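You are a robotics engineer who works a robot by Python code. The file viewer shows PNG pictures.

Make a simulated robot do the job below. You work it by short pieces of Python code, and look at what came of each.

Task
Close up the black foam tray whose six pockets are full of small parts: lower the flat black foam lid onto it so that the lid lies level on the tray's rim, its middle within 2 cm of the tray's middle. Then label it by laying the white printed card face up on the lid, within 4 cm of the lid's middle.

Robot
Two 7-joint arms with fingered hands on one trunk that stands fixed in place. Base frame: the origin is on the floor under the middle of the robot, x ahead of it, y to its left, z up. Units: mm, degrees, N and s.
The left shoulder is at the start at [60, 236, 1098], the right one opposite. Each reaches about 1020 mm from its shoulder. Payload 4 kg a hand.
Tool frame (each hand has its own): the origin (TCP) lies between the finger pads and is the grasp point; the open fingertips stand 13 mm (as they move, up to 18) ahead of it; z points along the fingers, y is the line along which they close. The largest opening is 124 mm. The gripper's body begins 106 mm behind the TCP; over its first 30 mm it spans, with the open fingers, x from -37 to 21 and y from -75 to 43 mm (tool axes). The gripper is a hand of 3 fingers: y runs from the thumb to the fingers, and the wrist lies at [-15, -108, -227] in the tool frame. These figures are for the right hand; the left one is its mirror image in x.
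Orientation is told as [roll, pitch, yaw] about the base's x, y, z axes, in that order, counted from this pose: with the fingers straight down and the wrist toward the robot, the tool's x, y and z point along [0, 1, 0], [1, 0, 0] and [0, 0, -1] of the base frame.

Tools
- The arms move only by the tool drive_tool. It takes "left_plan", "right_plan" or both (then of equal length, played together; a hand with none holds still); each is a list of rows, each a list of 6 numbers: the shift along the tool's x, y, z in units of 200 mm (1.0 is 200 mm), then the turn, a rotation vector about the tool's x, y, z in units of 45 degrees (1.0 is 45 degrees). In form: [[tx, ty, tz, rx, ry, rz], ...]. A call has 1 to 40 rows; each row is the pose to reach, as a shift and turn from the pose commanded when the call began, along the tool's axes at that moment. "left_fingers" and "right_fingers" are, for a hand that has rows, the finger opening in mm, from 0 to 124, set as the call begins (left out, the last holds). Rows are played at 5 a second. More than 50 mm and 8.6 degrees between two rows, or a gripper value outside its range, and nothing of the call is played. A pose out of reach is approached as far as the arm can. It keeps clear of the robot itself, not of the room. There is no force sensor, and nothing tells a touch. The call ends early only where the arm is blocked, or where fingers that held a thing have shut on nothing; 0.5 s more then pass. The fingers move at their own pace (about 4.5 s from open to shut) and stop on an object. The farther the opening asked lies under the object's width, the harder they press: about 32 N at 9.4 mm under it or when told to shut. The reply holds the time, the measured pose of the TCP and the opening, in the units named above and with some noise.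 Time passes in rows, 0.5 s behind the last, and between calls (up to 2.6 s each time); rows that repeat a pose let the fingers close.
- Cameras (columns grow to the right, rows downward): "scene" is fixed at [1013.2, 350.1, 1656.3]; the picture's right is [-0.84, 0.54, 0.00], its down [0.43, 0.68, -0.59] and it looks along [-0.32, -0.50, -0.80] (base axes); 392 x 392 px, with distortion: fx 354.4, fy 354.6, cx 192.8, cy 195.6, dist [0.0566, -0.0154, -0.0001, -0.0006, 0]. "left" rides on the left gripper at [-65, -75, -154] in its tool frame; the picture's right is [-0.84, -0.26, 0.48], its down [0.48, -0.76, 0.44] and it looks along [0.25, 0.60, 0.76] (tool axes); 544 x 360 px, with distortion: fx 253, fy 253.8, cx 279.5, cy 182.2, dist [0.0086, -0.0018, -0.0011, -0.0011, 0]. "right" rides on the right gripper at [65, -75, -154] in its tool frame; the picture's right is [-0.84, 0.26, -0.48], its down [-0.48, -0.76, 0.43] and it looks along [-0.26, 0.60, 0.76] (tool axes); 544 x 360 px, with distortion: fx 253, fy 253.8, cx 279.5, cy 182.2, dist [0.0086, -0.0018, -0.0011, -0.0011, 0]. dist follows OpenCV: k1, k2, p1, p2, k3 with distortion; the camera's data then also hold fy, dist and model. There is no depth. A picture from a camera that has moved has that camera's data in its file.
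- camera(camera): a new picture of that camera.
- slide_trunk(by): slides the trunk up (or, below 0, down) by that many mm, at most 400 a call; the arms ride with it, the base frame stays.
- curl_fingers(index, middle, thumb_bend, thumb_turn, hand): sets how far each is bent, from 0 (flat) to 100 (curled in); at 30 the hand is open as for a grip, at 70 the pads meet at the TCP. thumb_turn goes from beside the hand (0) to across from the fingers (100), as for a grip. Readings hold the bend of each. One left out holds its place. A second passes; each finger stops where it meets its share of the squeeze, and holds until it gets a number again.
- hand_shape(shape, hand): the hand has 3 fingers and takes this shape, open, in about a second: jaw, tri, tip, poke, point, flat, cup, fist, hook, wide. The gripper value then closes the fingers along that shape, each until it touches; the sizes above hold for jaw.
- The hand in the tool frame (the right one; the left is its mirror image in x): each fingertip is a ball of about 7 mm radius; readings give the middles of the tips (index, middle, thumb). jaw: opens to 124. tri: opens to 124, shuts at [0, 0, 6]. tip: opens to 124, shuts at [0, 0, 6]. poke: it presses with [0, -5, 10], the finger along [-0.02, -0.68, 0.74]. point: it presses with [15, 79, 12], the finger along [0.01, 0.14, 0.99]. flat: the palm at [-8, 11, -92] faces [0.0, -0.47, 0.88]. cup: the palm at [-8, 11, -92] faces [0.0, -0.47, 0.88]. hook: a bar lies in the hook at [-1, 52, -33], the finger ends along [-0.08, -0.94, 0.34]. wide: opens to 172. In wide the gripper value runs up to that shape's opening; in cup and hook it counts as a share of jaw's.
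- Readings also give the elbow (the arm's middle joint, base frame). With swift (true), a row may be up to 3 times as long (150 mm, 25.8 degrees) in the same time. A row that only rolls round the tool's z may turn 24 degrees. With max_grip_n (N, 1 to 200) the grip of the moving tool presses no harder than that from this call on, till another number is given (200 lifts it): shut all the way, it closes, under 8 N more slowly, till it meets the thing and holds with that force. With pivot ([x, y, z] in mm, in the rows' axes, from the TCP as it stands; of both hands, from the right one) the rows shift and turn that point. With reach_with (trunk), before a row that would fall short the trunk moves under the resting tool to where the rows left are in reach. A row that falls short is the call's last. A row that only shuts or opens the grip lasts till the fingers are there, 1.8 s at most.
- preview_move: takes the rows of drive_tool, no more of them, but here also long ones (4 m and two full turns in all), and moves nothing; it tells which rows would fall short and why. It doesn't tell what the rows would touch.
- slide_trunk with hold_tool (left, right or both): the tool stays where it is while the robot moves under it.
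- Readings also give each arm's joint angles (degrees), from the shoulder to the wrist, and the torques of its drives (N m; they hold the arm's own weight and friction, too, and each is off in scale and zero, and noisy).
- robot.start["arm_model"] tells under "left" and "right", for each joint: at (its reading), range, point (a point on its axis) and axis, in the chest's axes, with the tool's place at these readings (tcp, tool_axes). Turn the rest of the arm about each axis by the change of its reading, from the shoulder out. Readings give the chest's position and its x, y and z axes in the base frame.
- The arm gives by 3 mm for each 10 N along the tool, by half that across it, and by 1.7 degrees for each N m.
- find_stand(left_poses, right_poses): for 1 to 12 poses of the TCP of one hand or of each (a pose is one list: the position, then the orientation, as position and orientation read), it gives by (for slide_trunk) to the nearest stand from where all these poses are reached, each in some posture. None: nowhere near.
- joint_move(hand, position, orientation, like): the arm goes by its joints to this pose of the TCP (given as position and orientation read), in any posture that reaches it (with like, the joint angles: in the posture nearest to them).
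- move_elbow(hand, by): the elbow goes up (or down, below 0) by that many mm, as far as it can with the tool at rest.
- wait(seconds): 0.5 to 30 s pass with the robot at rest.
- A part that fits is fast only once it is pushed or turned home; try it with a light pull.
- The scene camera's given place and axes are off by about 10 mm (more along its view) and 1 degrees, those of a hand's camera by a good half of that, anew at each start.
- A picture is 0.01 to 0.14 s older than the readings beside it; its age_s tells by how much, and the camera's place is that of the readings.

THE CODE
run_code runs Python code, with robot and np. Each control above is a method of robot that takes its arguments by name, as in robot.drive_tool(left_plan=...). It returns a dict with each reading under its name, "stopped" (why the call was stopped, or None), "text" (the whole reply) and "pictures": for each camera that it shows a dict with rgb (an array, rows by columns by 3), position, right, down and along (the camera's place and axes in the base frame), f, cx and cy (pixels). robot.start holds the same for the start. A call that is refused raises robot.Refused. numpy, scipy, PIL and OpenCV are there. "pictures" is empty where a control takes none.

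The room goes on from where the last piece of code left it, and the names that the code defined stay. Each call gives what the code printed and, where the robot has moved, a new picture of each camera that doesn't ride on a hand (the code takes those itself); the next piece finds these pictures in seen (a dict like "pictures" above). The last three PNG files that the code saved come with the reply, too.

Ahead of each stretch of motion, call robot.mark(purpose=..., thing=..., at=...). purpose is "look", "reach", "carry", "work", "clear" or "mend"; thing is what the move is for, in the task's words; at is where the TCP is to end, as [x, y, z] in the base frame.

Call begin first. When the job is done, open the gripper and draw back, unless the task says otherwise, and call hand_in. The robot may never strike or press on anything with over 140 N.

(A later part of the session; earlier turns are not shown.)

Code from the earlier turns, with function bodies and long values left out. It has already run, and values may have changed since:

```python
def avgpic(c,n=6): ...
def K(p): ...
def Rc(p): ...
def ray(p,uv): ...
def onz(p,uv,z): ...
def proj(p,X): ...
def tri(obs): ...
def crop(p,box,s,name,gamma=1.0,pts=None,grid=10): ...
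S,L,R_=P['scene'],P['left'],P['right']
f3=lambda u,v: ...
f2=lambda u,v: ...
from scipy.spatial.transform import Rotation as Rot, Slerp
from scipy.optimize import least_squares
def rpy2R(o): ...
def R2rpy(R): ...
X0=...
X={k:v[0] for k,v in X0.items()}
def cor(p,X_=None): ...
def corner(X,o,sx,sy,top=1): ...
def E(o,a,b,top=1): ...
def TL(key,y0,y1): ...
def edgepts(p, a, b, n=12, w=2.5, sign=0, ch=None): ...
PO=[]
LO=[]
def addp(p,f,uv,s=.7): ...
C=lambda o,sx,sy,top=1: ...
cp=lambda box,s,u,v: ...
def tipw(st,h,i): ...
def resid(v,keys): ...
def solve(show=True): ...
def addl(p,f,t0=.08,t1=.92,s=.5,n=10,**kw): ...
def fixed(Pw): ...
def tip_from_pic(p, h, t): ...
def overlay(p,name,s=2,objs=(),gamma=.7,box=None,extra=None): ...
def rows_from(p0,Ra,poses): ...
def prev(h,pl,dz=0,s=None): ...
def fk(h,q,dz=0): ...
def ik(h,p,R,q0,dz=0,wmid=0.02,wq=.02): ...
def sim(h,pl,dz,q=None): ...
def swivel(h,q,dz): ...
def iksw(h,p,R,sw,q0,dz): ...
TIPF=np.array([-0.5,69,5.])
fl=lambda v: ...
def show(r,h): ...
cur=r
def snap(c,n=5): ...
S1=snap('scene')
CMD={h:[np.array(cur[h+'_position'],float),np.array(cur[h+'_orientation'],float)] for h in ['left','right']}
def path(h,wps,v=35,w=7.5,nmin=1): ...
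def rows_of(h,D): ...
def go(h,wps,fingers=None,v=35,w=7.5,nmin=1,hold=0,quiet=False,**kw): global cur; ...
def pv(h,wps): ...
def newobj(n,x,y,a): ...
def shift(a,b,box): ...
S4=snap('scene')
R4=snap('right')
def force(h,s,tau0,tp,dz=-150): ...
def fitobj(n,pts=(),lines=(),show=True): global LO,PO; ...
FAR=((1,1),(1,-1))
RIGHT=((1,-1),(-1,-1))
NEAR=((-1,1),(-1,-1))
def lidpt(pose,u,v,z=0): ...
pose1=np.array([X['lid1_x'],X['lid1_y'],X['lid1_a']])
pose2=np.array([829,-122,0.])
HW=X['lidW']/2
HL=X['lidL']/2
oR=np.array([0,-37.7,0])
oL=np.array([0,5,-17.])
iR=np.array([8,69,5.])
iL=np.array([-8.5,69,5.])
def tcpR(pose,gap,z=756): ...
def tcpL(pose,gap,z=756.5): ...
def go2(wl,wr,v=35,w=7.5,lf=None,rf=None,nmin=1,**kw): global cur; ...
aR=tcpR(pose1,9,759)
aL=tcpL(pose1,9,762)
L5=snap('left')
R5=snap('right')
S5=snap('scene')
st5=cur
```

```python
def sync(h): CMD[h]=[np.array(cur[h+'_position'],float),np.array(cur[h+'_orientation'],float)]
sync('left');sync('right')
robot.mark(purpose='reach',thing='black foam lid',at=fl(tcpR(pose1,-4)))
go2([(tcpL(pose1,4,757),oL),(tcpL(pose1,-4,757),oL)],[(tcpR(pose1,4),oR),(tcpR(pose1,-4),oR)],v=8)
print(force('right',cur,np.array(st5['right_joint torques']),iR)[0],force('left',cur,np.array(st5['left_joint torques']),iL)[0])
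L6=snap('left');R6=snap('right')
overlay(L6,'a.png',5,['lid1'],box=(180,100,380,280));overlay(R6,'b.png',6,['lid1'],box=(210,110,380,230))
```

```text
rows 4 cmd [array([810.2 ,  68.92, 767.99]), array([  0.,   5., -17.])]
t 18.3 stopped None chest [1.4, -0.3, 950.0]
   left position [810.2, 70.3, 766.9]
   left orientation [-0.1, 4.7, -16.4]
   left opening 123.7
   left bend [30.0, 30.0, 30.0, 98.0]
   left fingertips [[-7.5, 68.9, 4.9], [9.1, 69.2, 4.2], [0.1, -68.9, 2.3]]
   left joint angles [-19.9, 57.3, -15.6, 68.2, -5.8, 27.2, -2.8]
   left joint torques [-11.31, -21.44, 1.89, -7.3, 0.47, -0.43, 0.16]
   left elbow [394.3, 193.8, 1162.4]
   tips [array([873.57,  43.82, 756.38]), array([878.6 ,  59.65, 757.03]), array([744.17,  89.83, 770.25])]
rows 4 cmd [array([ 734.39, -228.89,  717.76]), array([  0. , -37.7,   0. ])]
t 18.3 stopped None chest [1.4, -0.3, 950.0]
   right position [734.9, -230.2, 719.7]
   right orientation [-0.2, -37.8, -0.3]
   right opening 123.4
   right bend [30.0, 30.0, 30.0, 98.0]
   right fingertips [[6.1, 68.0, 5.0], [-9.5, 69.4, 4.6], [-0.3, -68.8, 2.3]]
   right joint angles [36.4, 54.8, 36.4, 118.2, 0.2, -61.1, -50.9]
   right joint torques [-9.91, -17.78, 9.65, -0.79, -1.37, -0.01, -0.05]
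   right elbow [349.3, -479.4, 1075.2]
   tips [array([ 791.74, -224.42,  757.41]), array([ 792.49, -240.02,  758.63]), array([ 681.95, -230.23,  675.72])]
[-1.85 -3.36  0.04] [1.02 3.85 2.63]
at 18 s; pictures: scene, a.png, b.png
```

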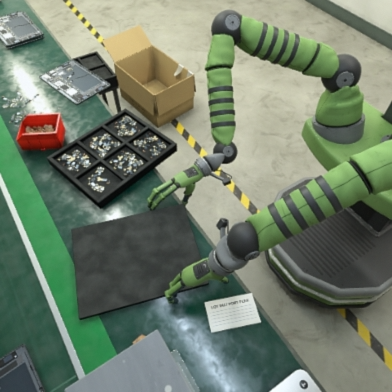

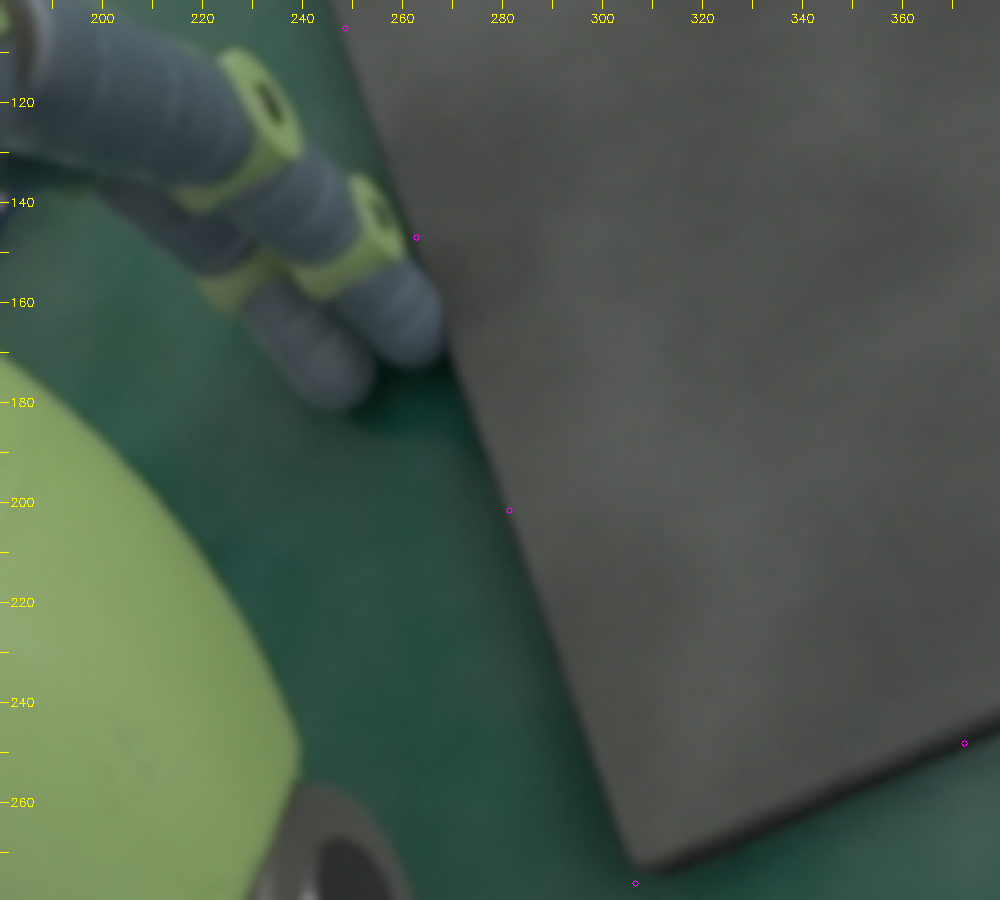

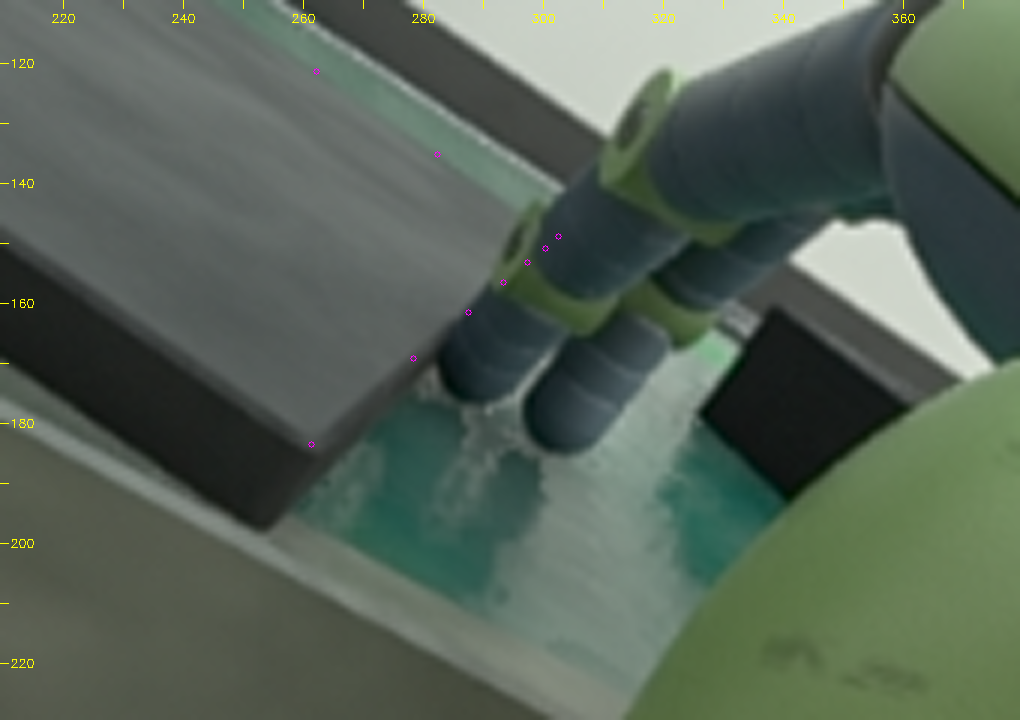

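```python
def play2(DL,DR):
    global cur
    cur=robot.drive_tool(left_plan=rows_of('left',DL),right_plan=rows_of('right',DR))
    for h,D in [('left',DL),('right',DR)]:
        CMD[h]=[D[-1][:3].copy(),D[-1][3:].copy()];print('cmd',CMD[h]);show(cur,h);print('   tips',[tipw(cur,h,i) for i in range(3)])
ts=(1-np.cos(np.linspace(0,np.pi,13)[1:]))/2
DL=[np.r_[tcpL(pose1+(pose2-pose1)*t,-4.3,758),oL] for t in ts];DR=[np.r_[tcpR(pose1+(pose2-pose1)*t,-4.3),oR] for t in ts]
robot.mark(purpose='work',thing='black foam lid',at=fl(DR[-1][:3]))
play2(DL,DR)
L7=snap('left');R7=snap('right');S7=snap('scene')
newobj('lid2',*pose2)
overlay(L7,'a.png',2,['lid2','card0']);overlay(R7,'b.png',2,['lid2','tray']);overlay(S7,'c.png',3,['lid2'])
```

```text
cmd [array([691.58,  42.78, 768.99]), array([  0.,   5., -17.])]
t 21.5 stopped None chest [1.2, -0.5, 949.5]
   left position [693.2, 45.2, 769.0]
   left orientation [0.0, 5.0, -16.2]
   left opening 123.7
   left bend [30.0, 30.0, 30.0, 98.0]
   left fingertips [[-8.4, 68.9, 5.0], [9.2, 69.0, 4.1], [0.1, -68.9, 2.3]]
   left joint angles [-33.2, 46.3, -23.8, 96.1, -7.1, 13.6, 5.3]
   left joint torques [-11.58, -18.24, 3.69, -8.23, 0.34, -1.12, 0.17]
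   left elbow [330.3, 170.6, 1237.5]
   tips [array([756.35,  18.11, 758.01]), array([761.43,  34.96, 758.9 ]), array([627.12,  64.5 , 772.71])]
cmd [array([ 696.76, -266.68,  717.76]), array([  0. , -37.7,   0. ])]
t 21.5 stopped None chest [1.2, -0.5, 949.5]
   right position [698.2, -270.1, 718.2]
   right orientation [0.3, -37.8, -1.1]
   right opening 123.7
   right bend [30.0, 30.0, 30.0, 98.0]
   right fingertips [[8.5, 68.9, 5.4], [-9.5, 69.4, 4.6], [-0.3, -68.8, 2.3]]
   right joint angles [42.7, 51.3, 36.6, 124.1, -4.1, -61.5, -48.3]
   right joint torques [-11.2, -16.25, 10.63, 1.35, -1.92, 0.7, -0.04]
   right elbow [319.2, -508.2, 1085.7]
   tips [array([ 756.08, -262.68,  756.2 ]), array([ 755.69, -280.68,  757.06]), array([ 645.25, -269.37,  674.21])]
at 21 s; pictures: scene, a.png, b.png, c.png
```

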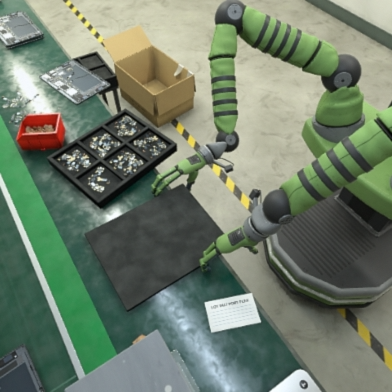

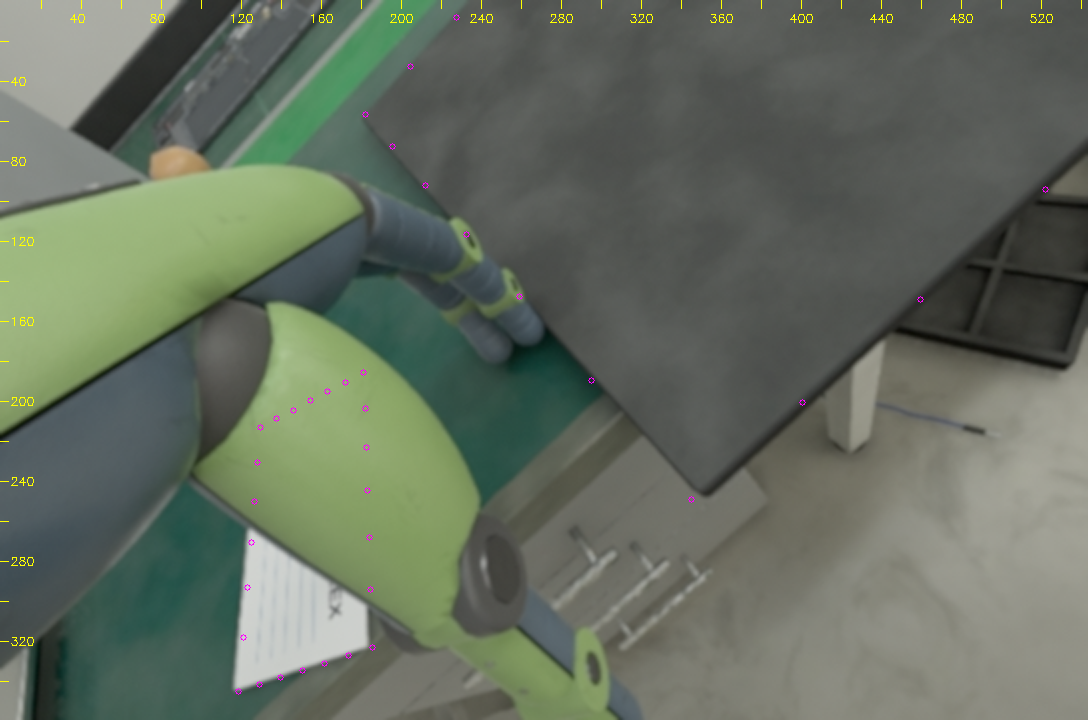

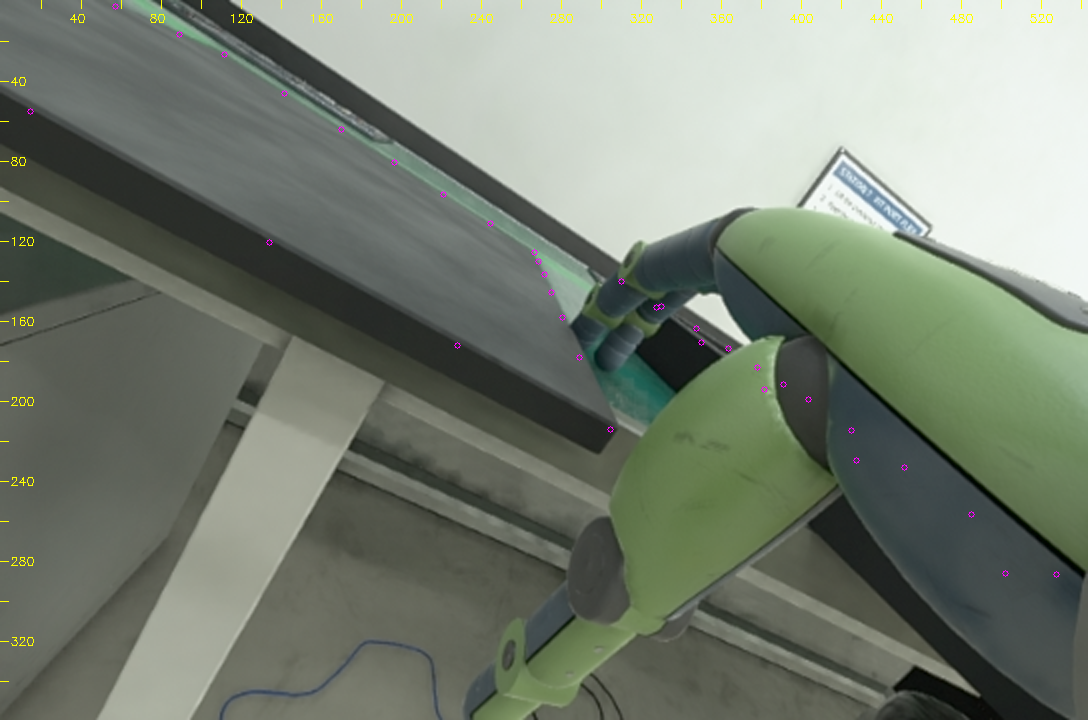

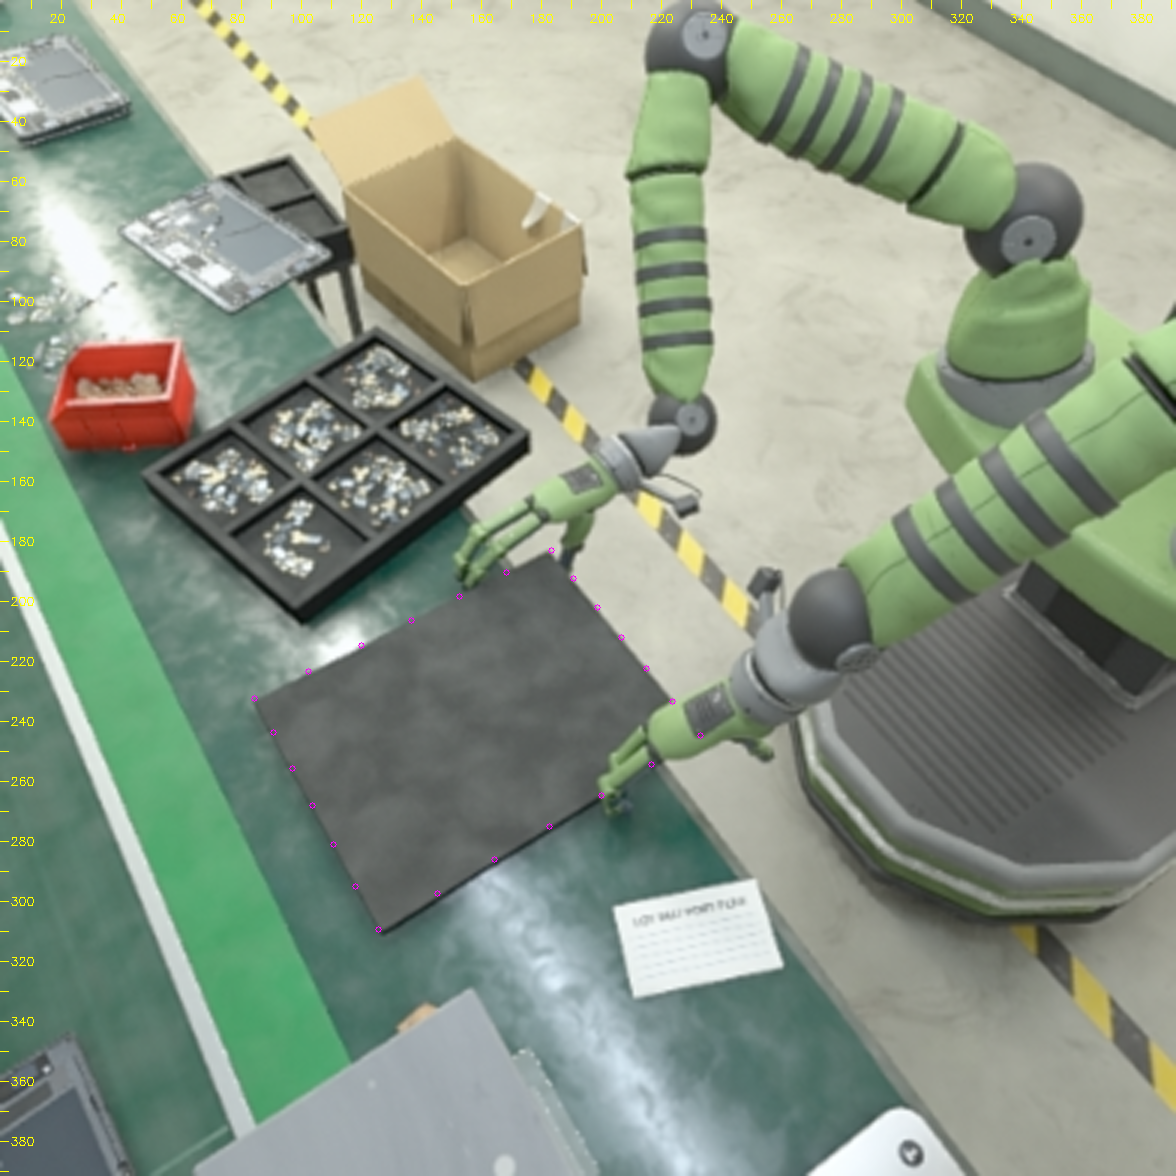

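```python
fitobj('lid2',[(R7,C('lid2',-1,-1),f2(619,425),1.5),(L7,C('lid2',-1,1),f2(704,490),1.),(L7,C('lid2',1,1),f2(361,118),1.)],
 [(S7,E('lid2',*FAR),dict(w=2)),(S7,E('lid2',*RIGHT),dict(w=2,t1=.6)),(S7,E('lid2',*NEAR),dict(w=2,t0=.3))])
pose2=np.array([X['lid2_x'],X['lid2_y'],X['lid2_a']])
g=lidpt(pose2,-HL+10,0,754.5);og=np.array([0,-90,pose2[2]]);print(g)
cpose=np.array([X['card0_x'],X['card0_y'],X['card0_a']]);CL=X['cardL']/2;oC=np.array([0,5,cpose[2]]);mL=np.array([0.4,69,5.])
hook=lambda u,z:lidpt(cpose,u,0,z)-rpy2R(oC)@mL
wr=[([690,-275,725],[0,-40,0]),([660,-255,745],[0,-55,0]),([655,-150,754],[0,-80,0]),(g,og)]
wl=[(CMD['left'][0]+[4,14,10],oL),(hook(CL+11,785),oC)]
pv('right',wr);pv('left',wl)
robot.mark(purpose='reach',thing='black foam lid',at=fl(g))
go2(wl,wr,v=25,w=6,rf=36)
R8=snap('right');S8=snap('scene');L8=snap('left')
overlay(R8,'a.png',2,['lid2','tray']);overlay(S8,'b.png',3,['lid2']);overlay(L8,'c.png',2,['lid2','card0'])
```

```text
lid2 [ 829.56 -122.19    1.15] rms 1.1615792014789388
[ 670.01 -125.38  754.5 ]
every row is in reach
right fingertips at the last pose, as now bent (base frame): [[676.0, -117.0, 825.0], [677.0, -134.0, 825.0], [673.0, -125.0, 687.0]]
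every row is in reach
left fingertips at the last pose, as now bent (base frame): [[841.0, 125.0, 784.0], [847.0, 141.0, 784.0], [716.0, 181.0, 799.0]]
rows 11 cmd [array([780.75, 157.62, 795.99]), array([  0.  ,   5.  , -21.07])]
t 24.3 stopped None chest [2.0, 0.0, 948.7]
   left position [779.8, 156.9, 795.1]
   left orientation [-0.1, 5.1, -20.7]
   left opening 123.7
   left bend [30.0, 30.0, 30.0, 98.0]
   left fingertips [[-8.4, 68.9, 5.0], [9.2, 69.0, 4.1], [0.1, -68.9, 2.3]]
   left joint angles [-11.0, 46.9, -9.3, 77.7, -6.2, 26.9, -14.8]
   left joint torques [-8.49, -22.34, 1.17, -9.53, -0.04, -0.72, 0.12]
   left elbow [371.6, 270.6, 1196.9]
   tips [array([840.61, 124.93, 784.01]), array([847.  , 141.34, 784.87]), array([715.45, 181.32, 798.93])]
rows 11 cmd [array([ 670.01, -125.38,  754.5 ]), array([  0.  , -90.  ,   1.15])]
t 24.3 stopped None chest [2.0, 0.0, 948.7]
   right position [670.4, -124.6, 755.6]
   right orientation [44.6, -89.8, -43.6]
   right opening 36.2
   right bend [58.0, 58.0, 58.0, 100.0]
   right fingertips [[8.2, 25.9, 5.4], [-8.7, 25.0, 5.5], [-0.4, -26.3, 7.8]]
   right joint angles [39.9, 88.1, 36.0, 112.4, -63.4, -103.0, -62.6]
   right joint torques [-7.08, -15.91, 8.99, 3.76, -0.87, -0.34, 0.05]
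   right elbow [381.4, -451.7, 846.2]
   tips [array([ 675.72, -116.37,  781.51]), array([ 676.11, -133.26,  780.56]), array([ 678.14, -124.8 ,  729.28])]
at 24 s; pictures: scene, a.png, b.png, c.png
```

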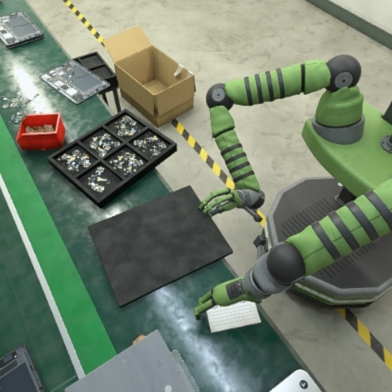

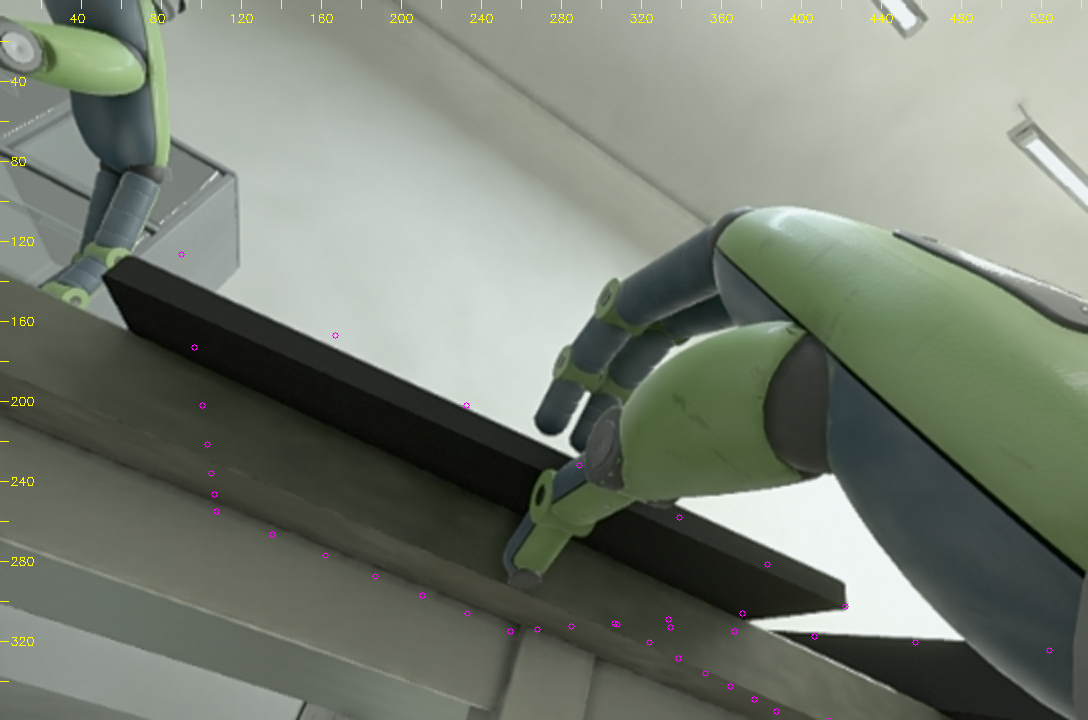

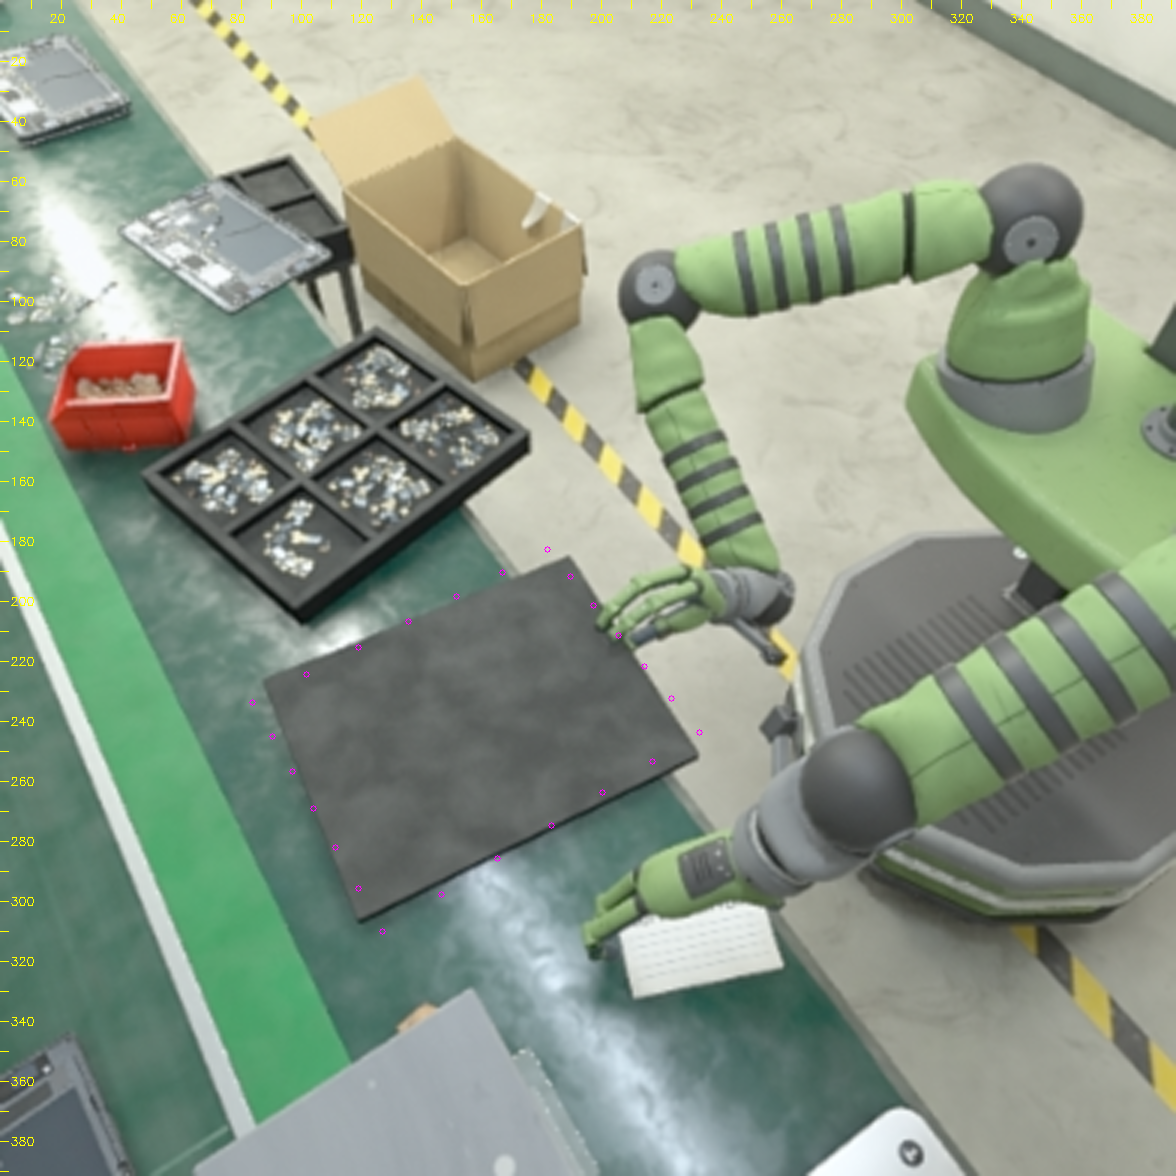

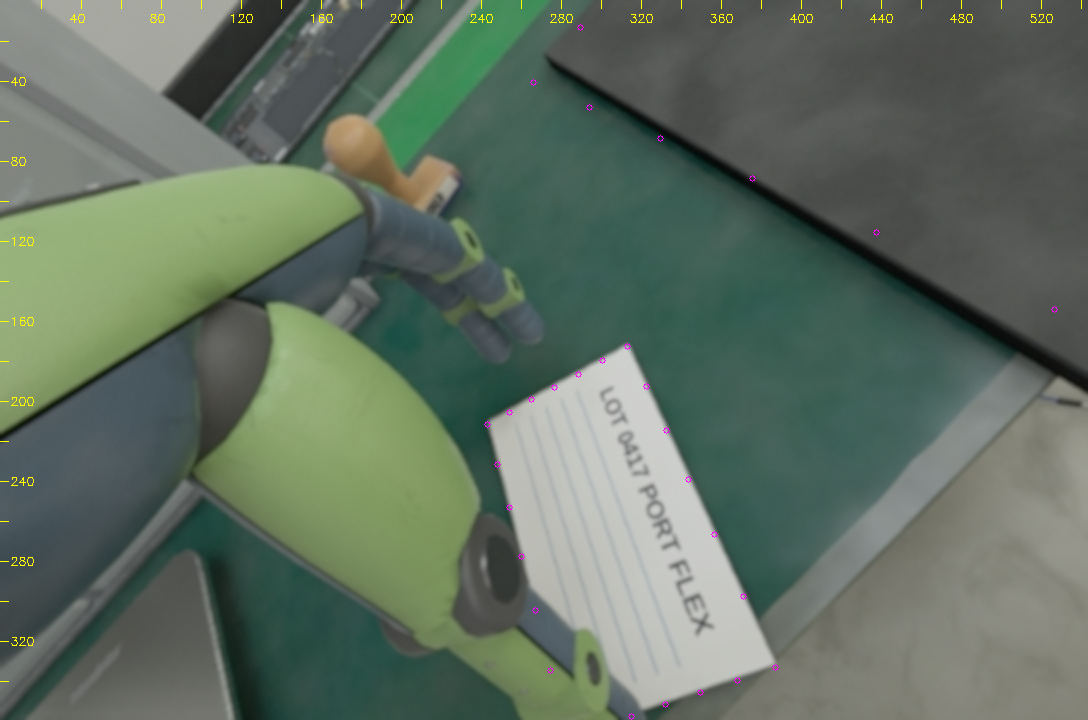

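```python
newobj('lid3',826,-122,-5)
fitobj('lid3',[(R8,C('lid3',-1,1),f2(130,255),2),(R8,C('lid3',-1,1,0),f2(103,277),2),(R8,C('lid3',-1,-1),f2(845,584),2),(R8,C('lid3',-1,-1,0),f2(846,608),2),(L8,C('lid3',1,1),f2(545,56),1.)],
 [(S8,E('lid3',*FAR),dict(w=2)),(S8,E('lid3',*RIGHT),dict(w=2)),(S8,E('lid3',*NEAR),dict(w=2,t1=.45)),(R8,E('lid3',*NEAR),dict(w=4,t1=.42,s=1.5))])
pose3=np.array([X['lid3_x'],X['lid3_y'],X['lid3_a']])
def inlid(pose,p):
    a=np.radians(pose[2]);d=np.array(p[:2])-pose[:2];return np.array([d@[np.cos(a),np.sin(a)],d@[-np.sin(a),np.cos(a)]])
print([inlid(pose3,tipw(cur,'right',i))+[HL,0] for i in range(3)])
print('tray shift px',shift(S,S8,(45,105,180,185)))
overlay(R8,'a.png',2,['lid3']);overlay(R8,'b.png',8,[],box=(235,170,355,300))
```

```text
lid3 [ 828.23 -123.21   -4.8 ] rms 0.6237923265132272
[array([17.04, -5.94]), array([ 18.84, -22.74]), array([ 20.15, -14.14])]
tray shift px [-0.02  0.01]
at 24 s; pictures: a.png, b.png
```

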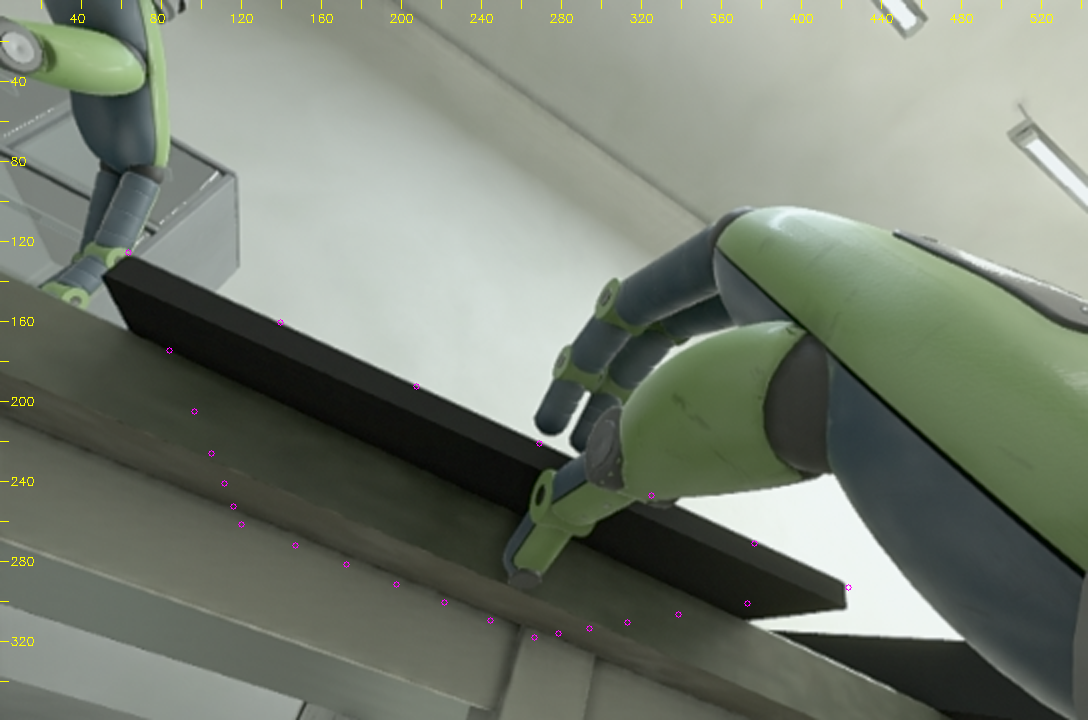

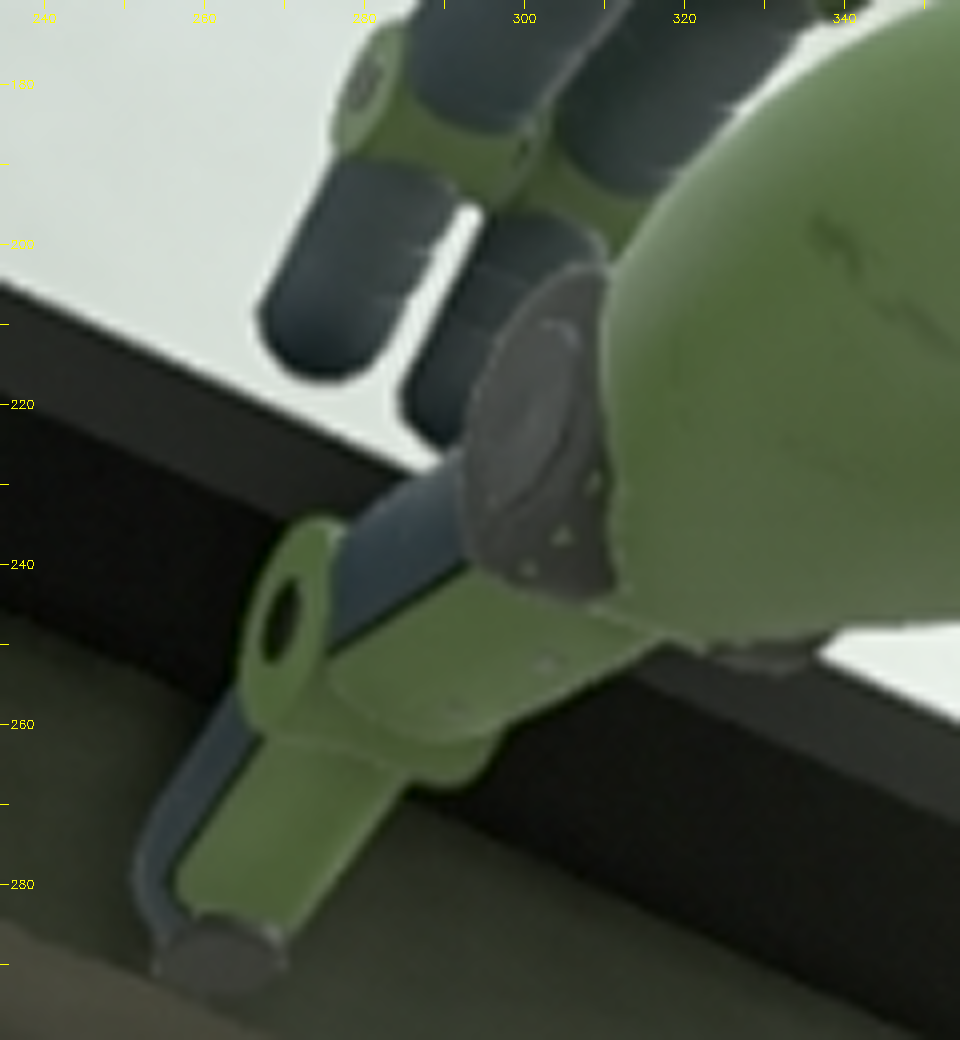

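```python
p,o=CMD['right'];st8=cur
go('right',[(p+[-1,0,-0.5],o)],fingers=0,hold=6)
if 4<cur['right_opening']<14:
    robot.mark(purpose='carry',thing='black foam lid',at=[620,-545,789])
    go('right',[(p+[-3,-4,35],o),(p+[-10,-25,75],o+[0,0,1])],v=18)
R9=snap('right');S9=snap('scene');L9=snap('left');st9=cur
overlay(R9,'a.png',2,[]);overlay(S9,'b.png',3,[]);overlay(L9,'c.png',2,[])
```

```text
rows 7 cmd [array([ 669.01, -125.38,  754.  ]), array([  0.  , -90.  ,   1.15])]
t 26.1 stopped None chest [2.7, -0.2, 948.3]
   right position [671.5, -123.4, 756.3]
   right orientation [151.0, -88.9, -150.1]
   right opening 11.5
   right bend [65.0, 66.0, 65.0, 100.0]
   right fingertips [[16.4, 11.9, 3.7], [-10.3, 12.8, 4.8], [0.9, -9.7, 9.0]]
   right joint angles [41.1, 89.7, 37.2, 111.6, -65.6, -102.1, -63.0]
   right joint torques [-7.46, -14.25, 7.58, 3.61, -0.1, 0.47, -0.07]
   right elbow [373.4, -454.1, 840.0]
rows 6 cmd [array([ 660.01, -150.38,  829.5 ]), array([  0.  , -90.  ,   2.15])]
t 27.9 stopped None chest [2.8, -0.2, 948.8]
   right position [661.3, -149.0, 831.2]
   right orientation [-142.0, -89.8, 144.2]
   right opening 9.6
   right bend [67.0, 66.0, 73.0, 100.0]
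   right fingertips [[5.0, 13.7, 5.3], [-8.1, 13.0, 6.8], [-0.3, -7.3, 7.9]]
   right joint angles [47.2, 81.8, 44.4, 122.3, -62.6, -95.6, -66.0]
   right joint torques [-6.21, -15.9, 9.01, 3.27, -0.86, -0.45, -0.03]
   right elbow [350.3, -504.5, 884.1]
at 28 s; pictures: scene, a.png, b.png, c.png
```

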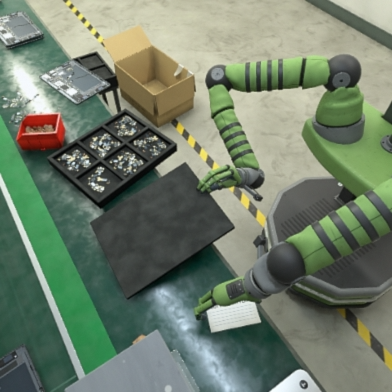

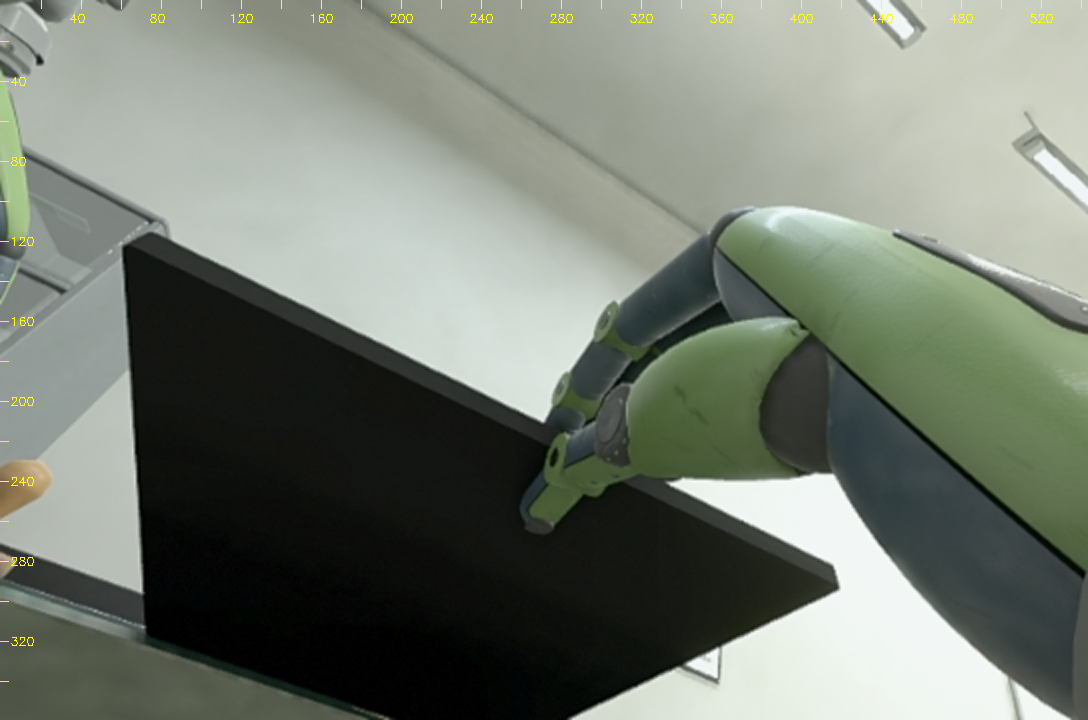

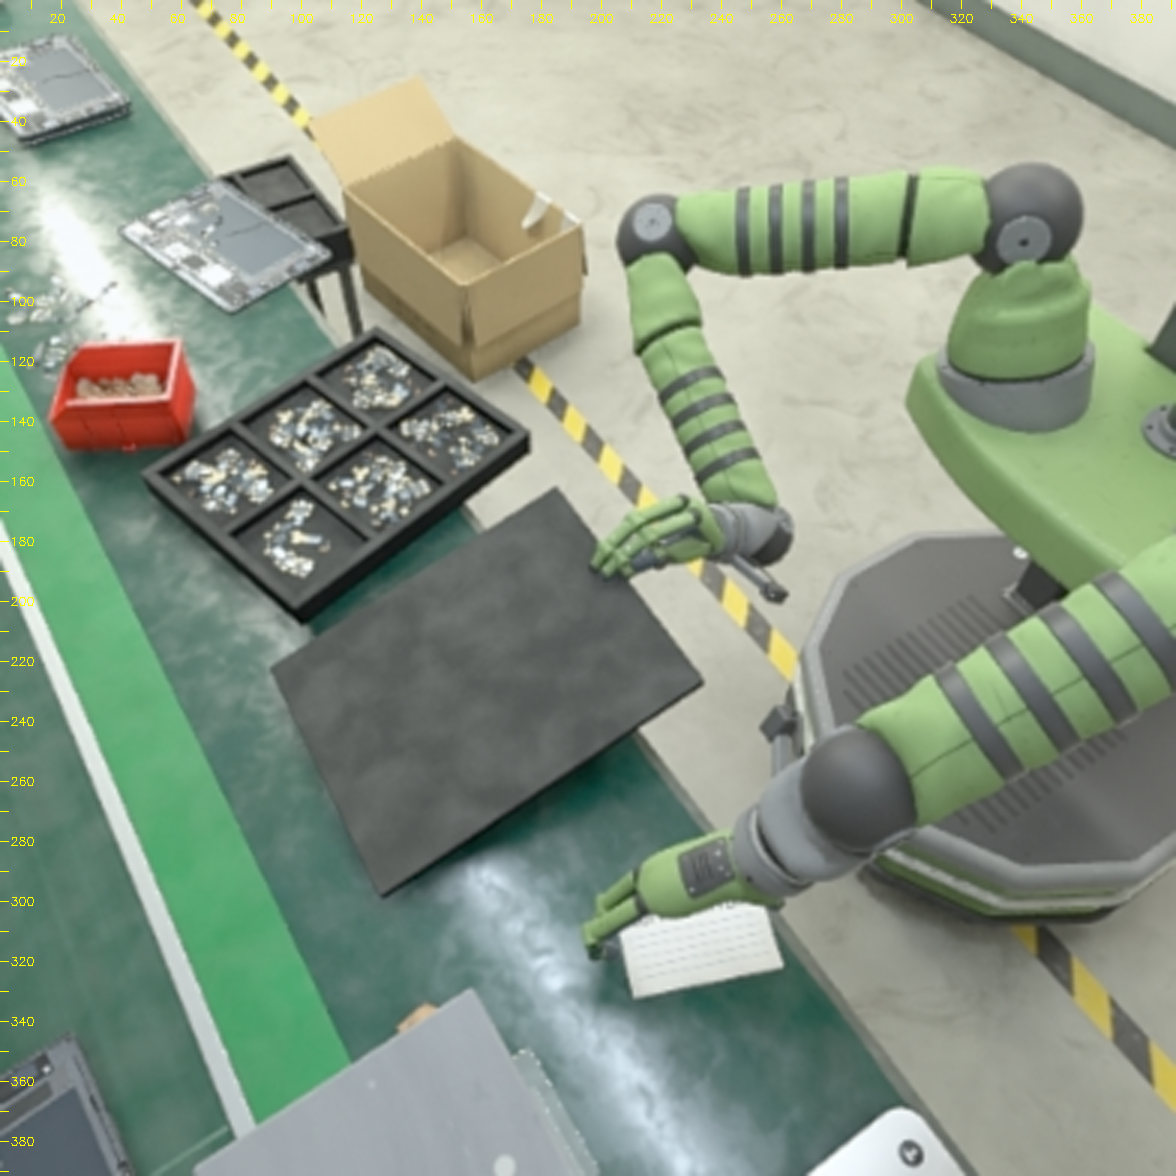

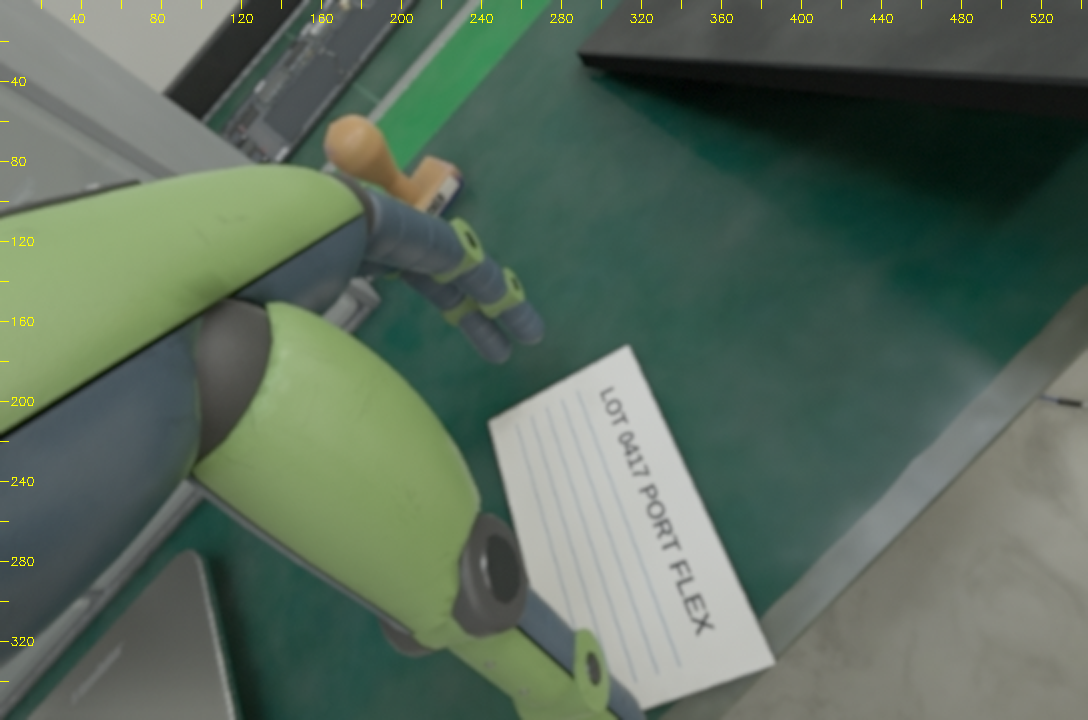

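```python
def c6(X,n,sx,sy,top=1):
    b='card' if n.startswith('card') else 'lid';T=X['lidT'] if b=='lid' else 2.
    R=Rot.from_euler('xyz',[X[n+'_r'],X[n+'_p'],X[n+'_a']],degrees=True).as_matrix()
    return np.array([X[n+'_x'],X[n+'_y'],X[n+'_z']])+R@[sx*X[b+'L']/2,sy*X[b+'W']/2,(top-.5)*T]
C6=lambda n,sx,sy,top=1:(lambda X:c6(X,n,sx,sy,top))
def E6(o,a,b,top=1): return lambda X:(c6(X,o,*a,top),c6(X,o,*b,top))
def fit6(n,init,pts,lines=()):
    global PO,LO
    keys=[n+k for k in ['_x','_y','_z','_r','_p','_a']]
    for k,v,s in zip(keys,init,[100,100,100,30,30,30]): X0[k]=(v,s);X[k]=v
    sP,sL=PO,LO
    try:
        PO=[];LO=[]
        for p,k,uv,s in pts: addp(p,C6(n,*k),uv,s)
        o=least_squares(resid,init,args=(keys,));X.update(zip(keys,o.x))
        for it in range(2 if lines else 0):
            LO=[]
            for p,f,kw in lines: addl(p,f,**kw)
            o=least_squares(resid,[X[k] for k in keys],args=(keys,),loss='soft_l1');X.update(zip(keys,o.x))
    finally:
        PO,LO=sP,sL
        for k in keys: del X0[k]
    print(n,o.x,'rms',np.sqrt(np.mean(o.fun**2)));print('  bottom corners NL,NR,FR,FL',[c6(X,n,*k,0) for k in [(-1,1),(-1,-1),(1,-1),(1,1)]])
    return o.x[:3],Rot.from_euler('xyz',o.x[3:],degrees=True).as_matrix()
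c9,Rl9=fit6('lidA',[815,-145,795,0,13,-3],[(R9,(-1,1),f2(151,231),1.5),(R9,(-1,1,0),f2(123,249),1.5),(R9,(-1,-1),f2(834,566),1.5),(R9,(-1,-1,0),f2(840,588),1.5),(L9,(1,1),f2(578,53),1),(L9,(1,1,0),f2(583,66),1),
 (S9,(-1,1),f3(704,681),.7),(S9,(-1,-1),f3(556,486),.7),(S9,(1,-1),f3(271,668),.7),(S9,(1,1),f3(381,894),.7)])
print([Rl9.T@(tipw(cur,'right',i)-c9)+[HL,0,0] for i in range(3)])
overlay(R9,'a.png',10,[],box=(235,175,335,280),gamma=.5,extra=[tipw(cur,'right',i) for i in range(3)]);overlay(S9,'b.png',14,[],box=(185,155,260,210))
p,o=CMD['right']
for pit in [-100,-105,-112]:
    pv('right',[(p+[0,0,20],[0,pit,2]),([635,-350,860],[0,pit,10]),([622,-547,800],[0,pit,20])])
```

```text
lidA [ 814.06 -140.88  796.47    0.02   14.74   -2.55] rms 0.6081142813850473
  bottom corners NL,NR,FR,FL [array([654.96,   0.33, 834.95]), array([ 643.01, -267.37,  834.85]), array([ 970.69, -281.97,  748.54]), array([982.64, -14.28, 748.64])]
[array([14.69, -9.46,  9.33]), array([ 17.36, -22.39,   9.35]), array([ 23.02, -14.58, -10.17])]
every row is in reach
right fingertips at the last pose, as now bent (base frame): [[623.0, -540.0, 815.0], [628.0, -552.0, 816.0], [631.0, -543.0, 796.0]]
every row is in reach
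right fingertips at the last pose, as now bent (base frame): [[622.0, -541.0, 816.0], [627.0, -553.0, 816.0], [631.0, -543.0, 797.0]]
every row is in reach
right fingertips at the last pose, as now bent (base frame): [[620.0, -541.0, 816.0], [626.0, -553.0, 816.0], [632.0, -543.0, 798.0]]
at 28 s; pictures: scene, a.png, b.png
```

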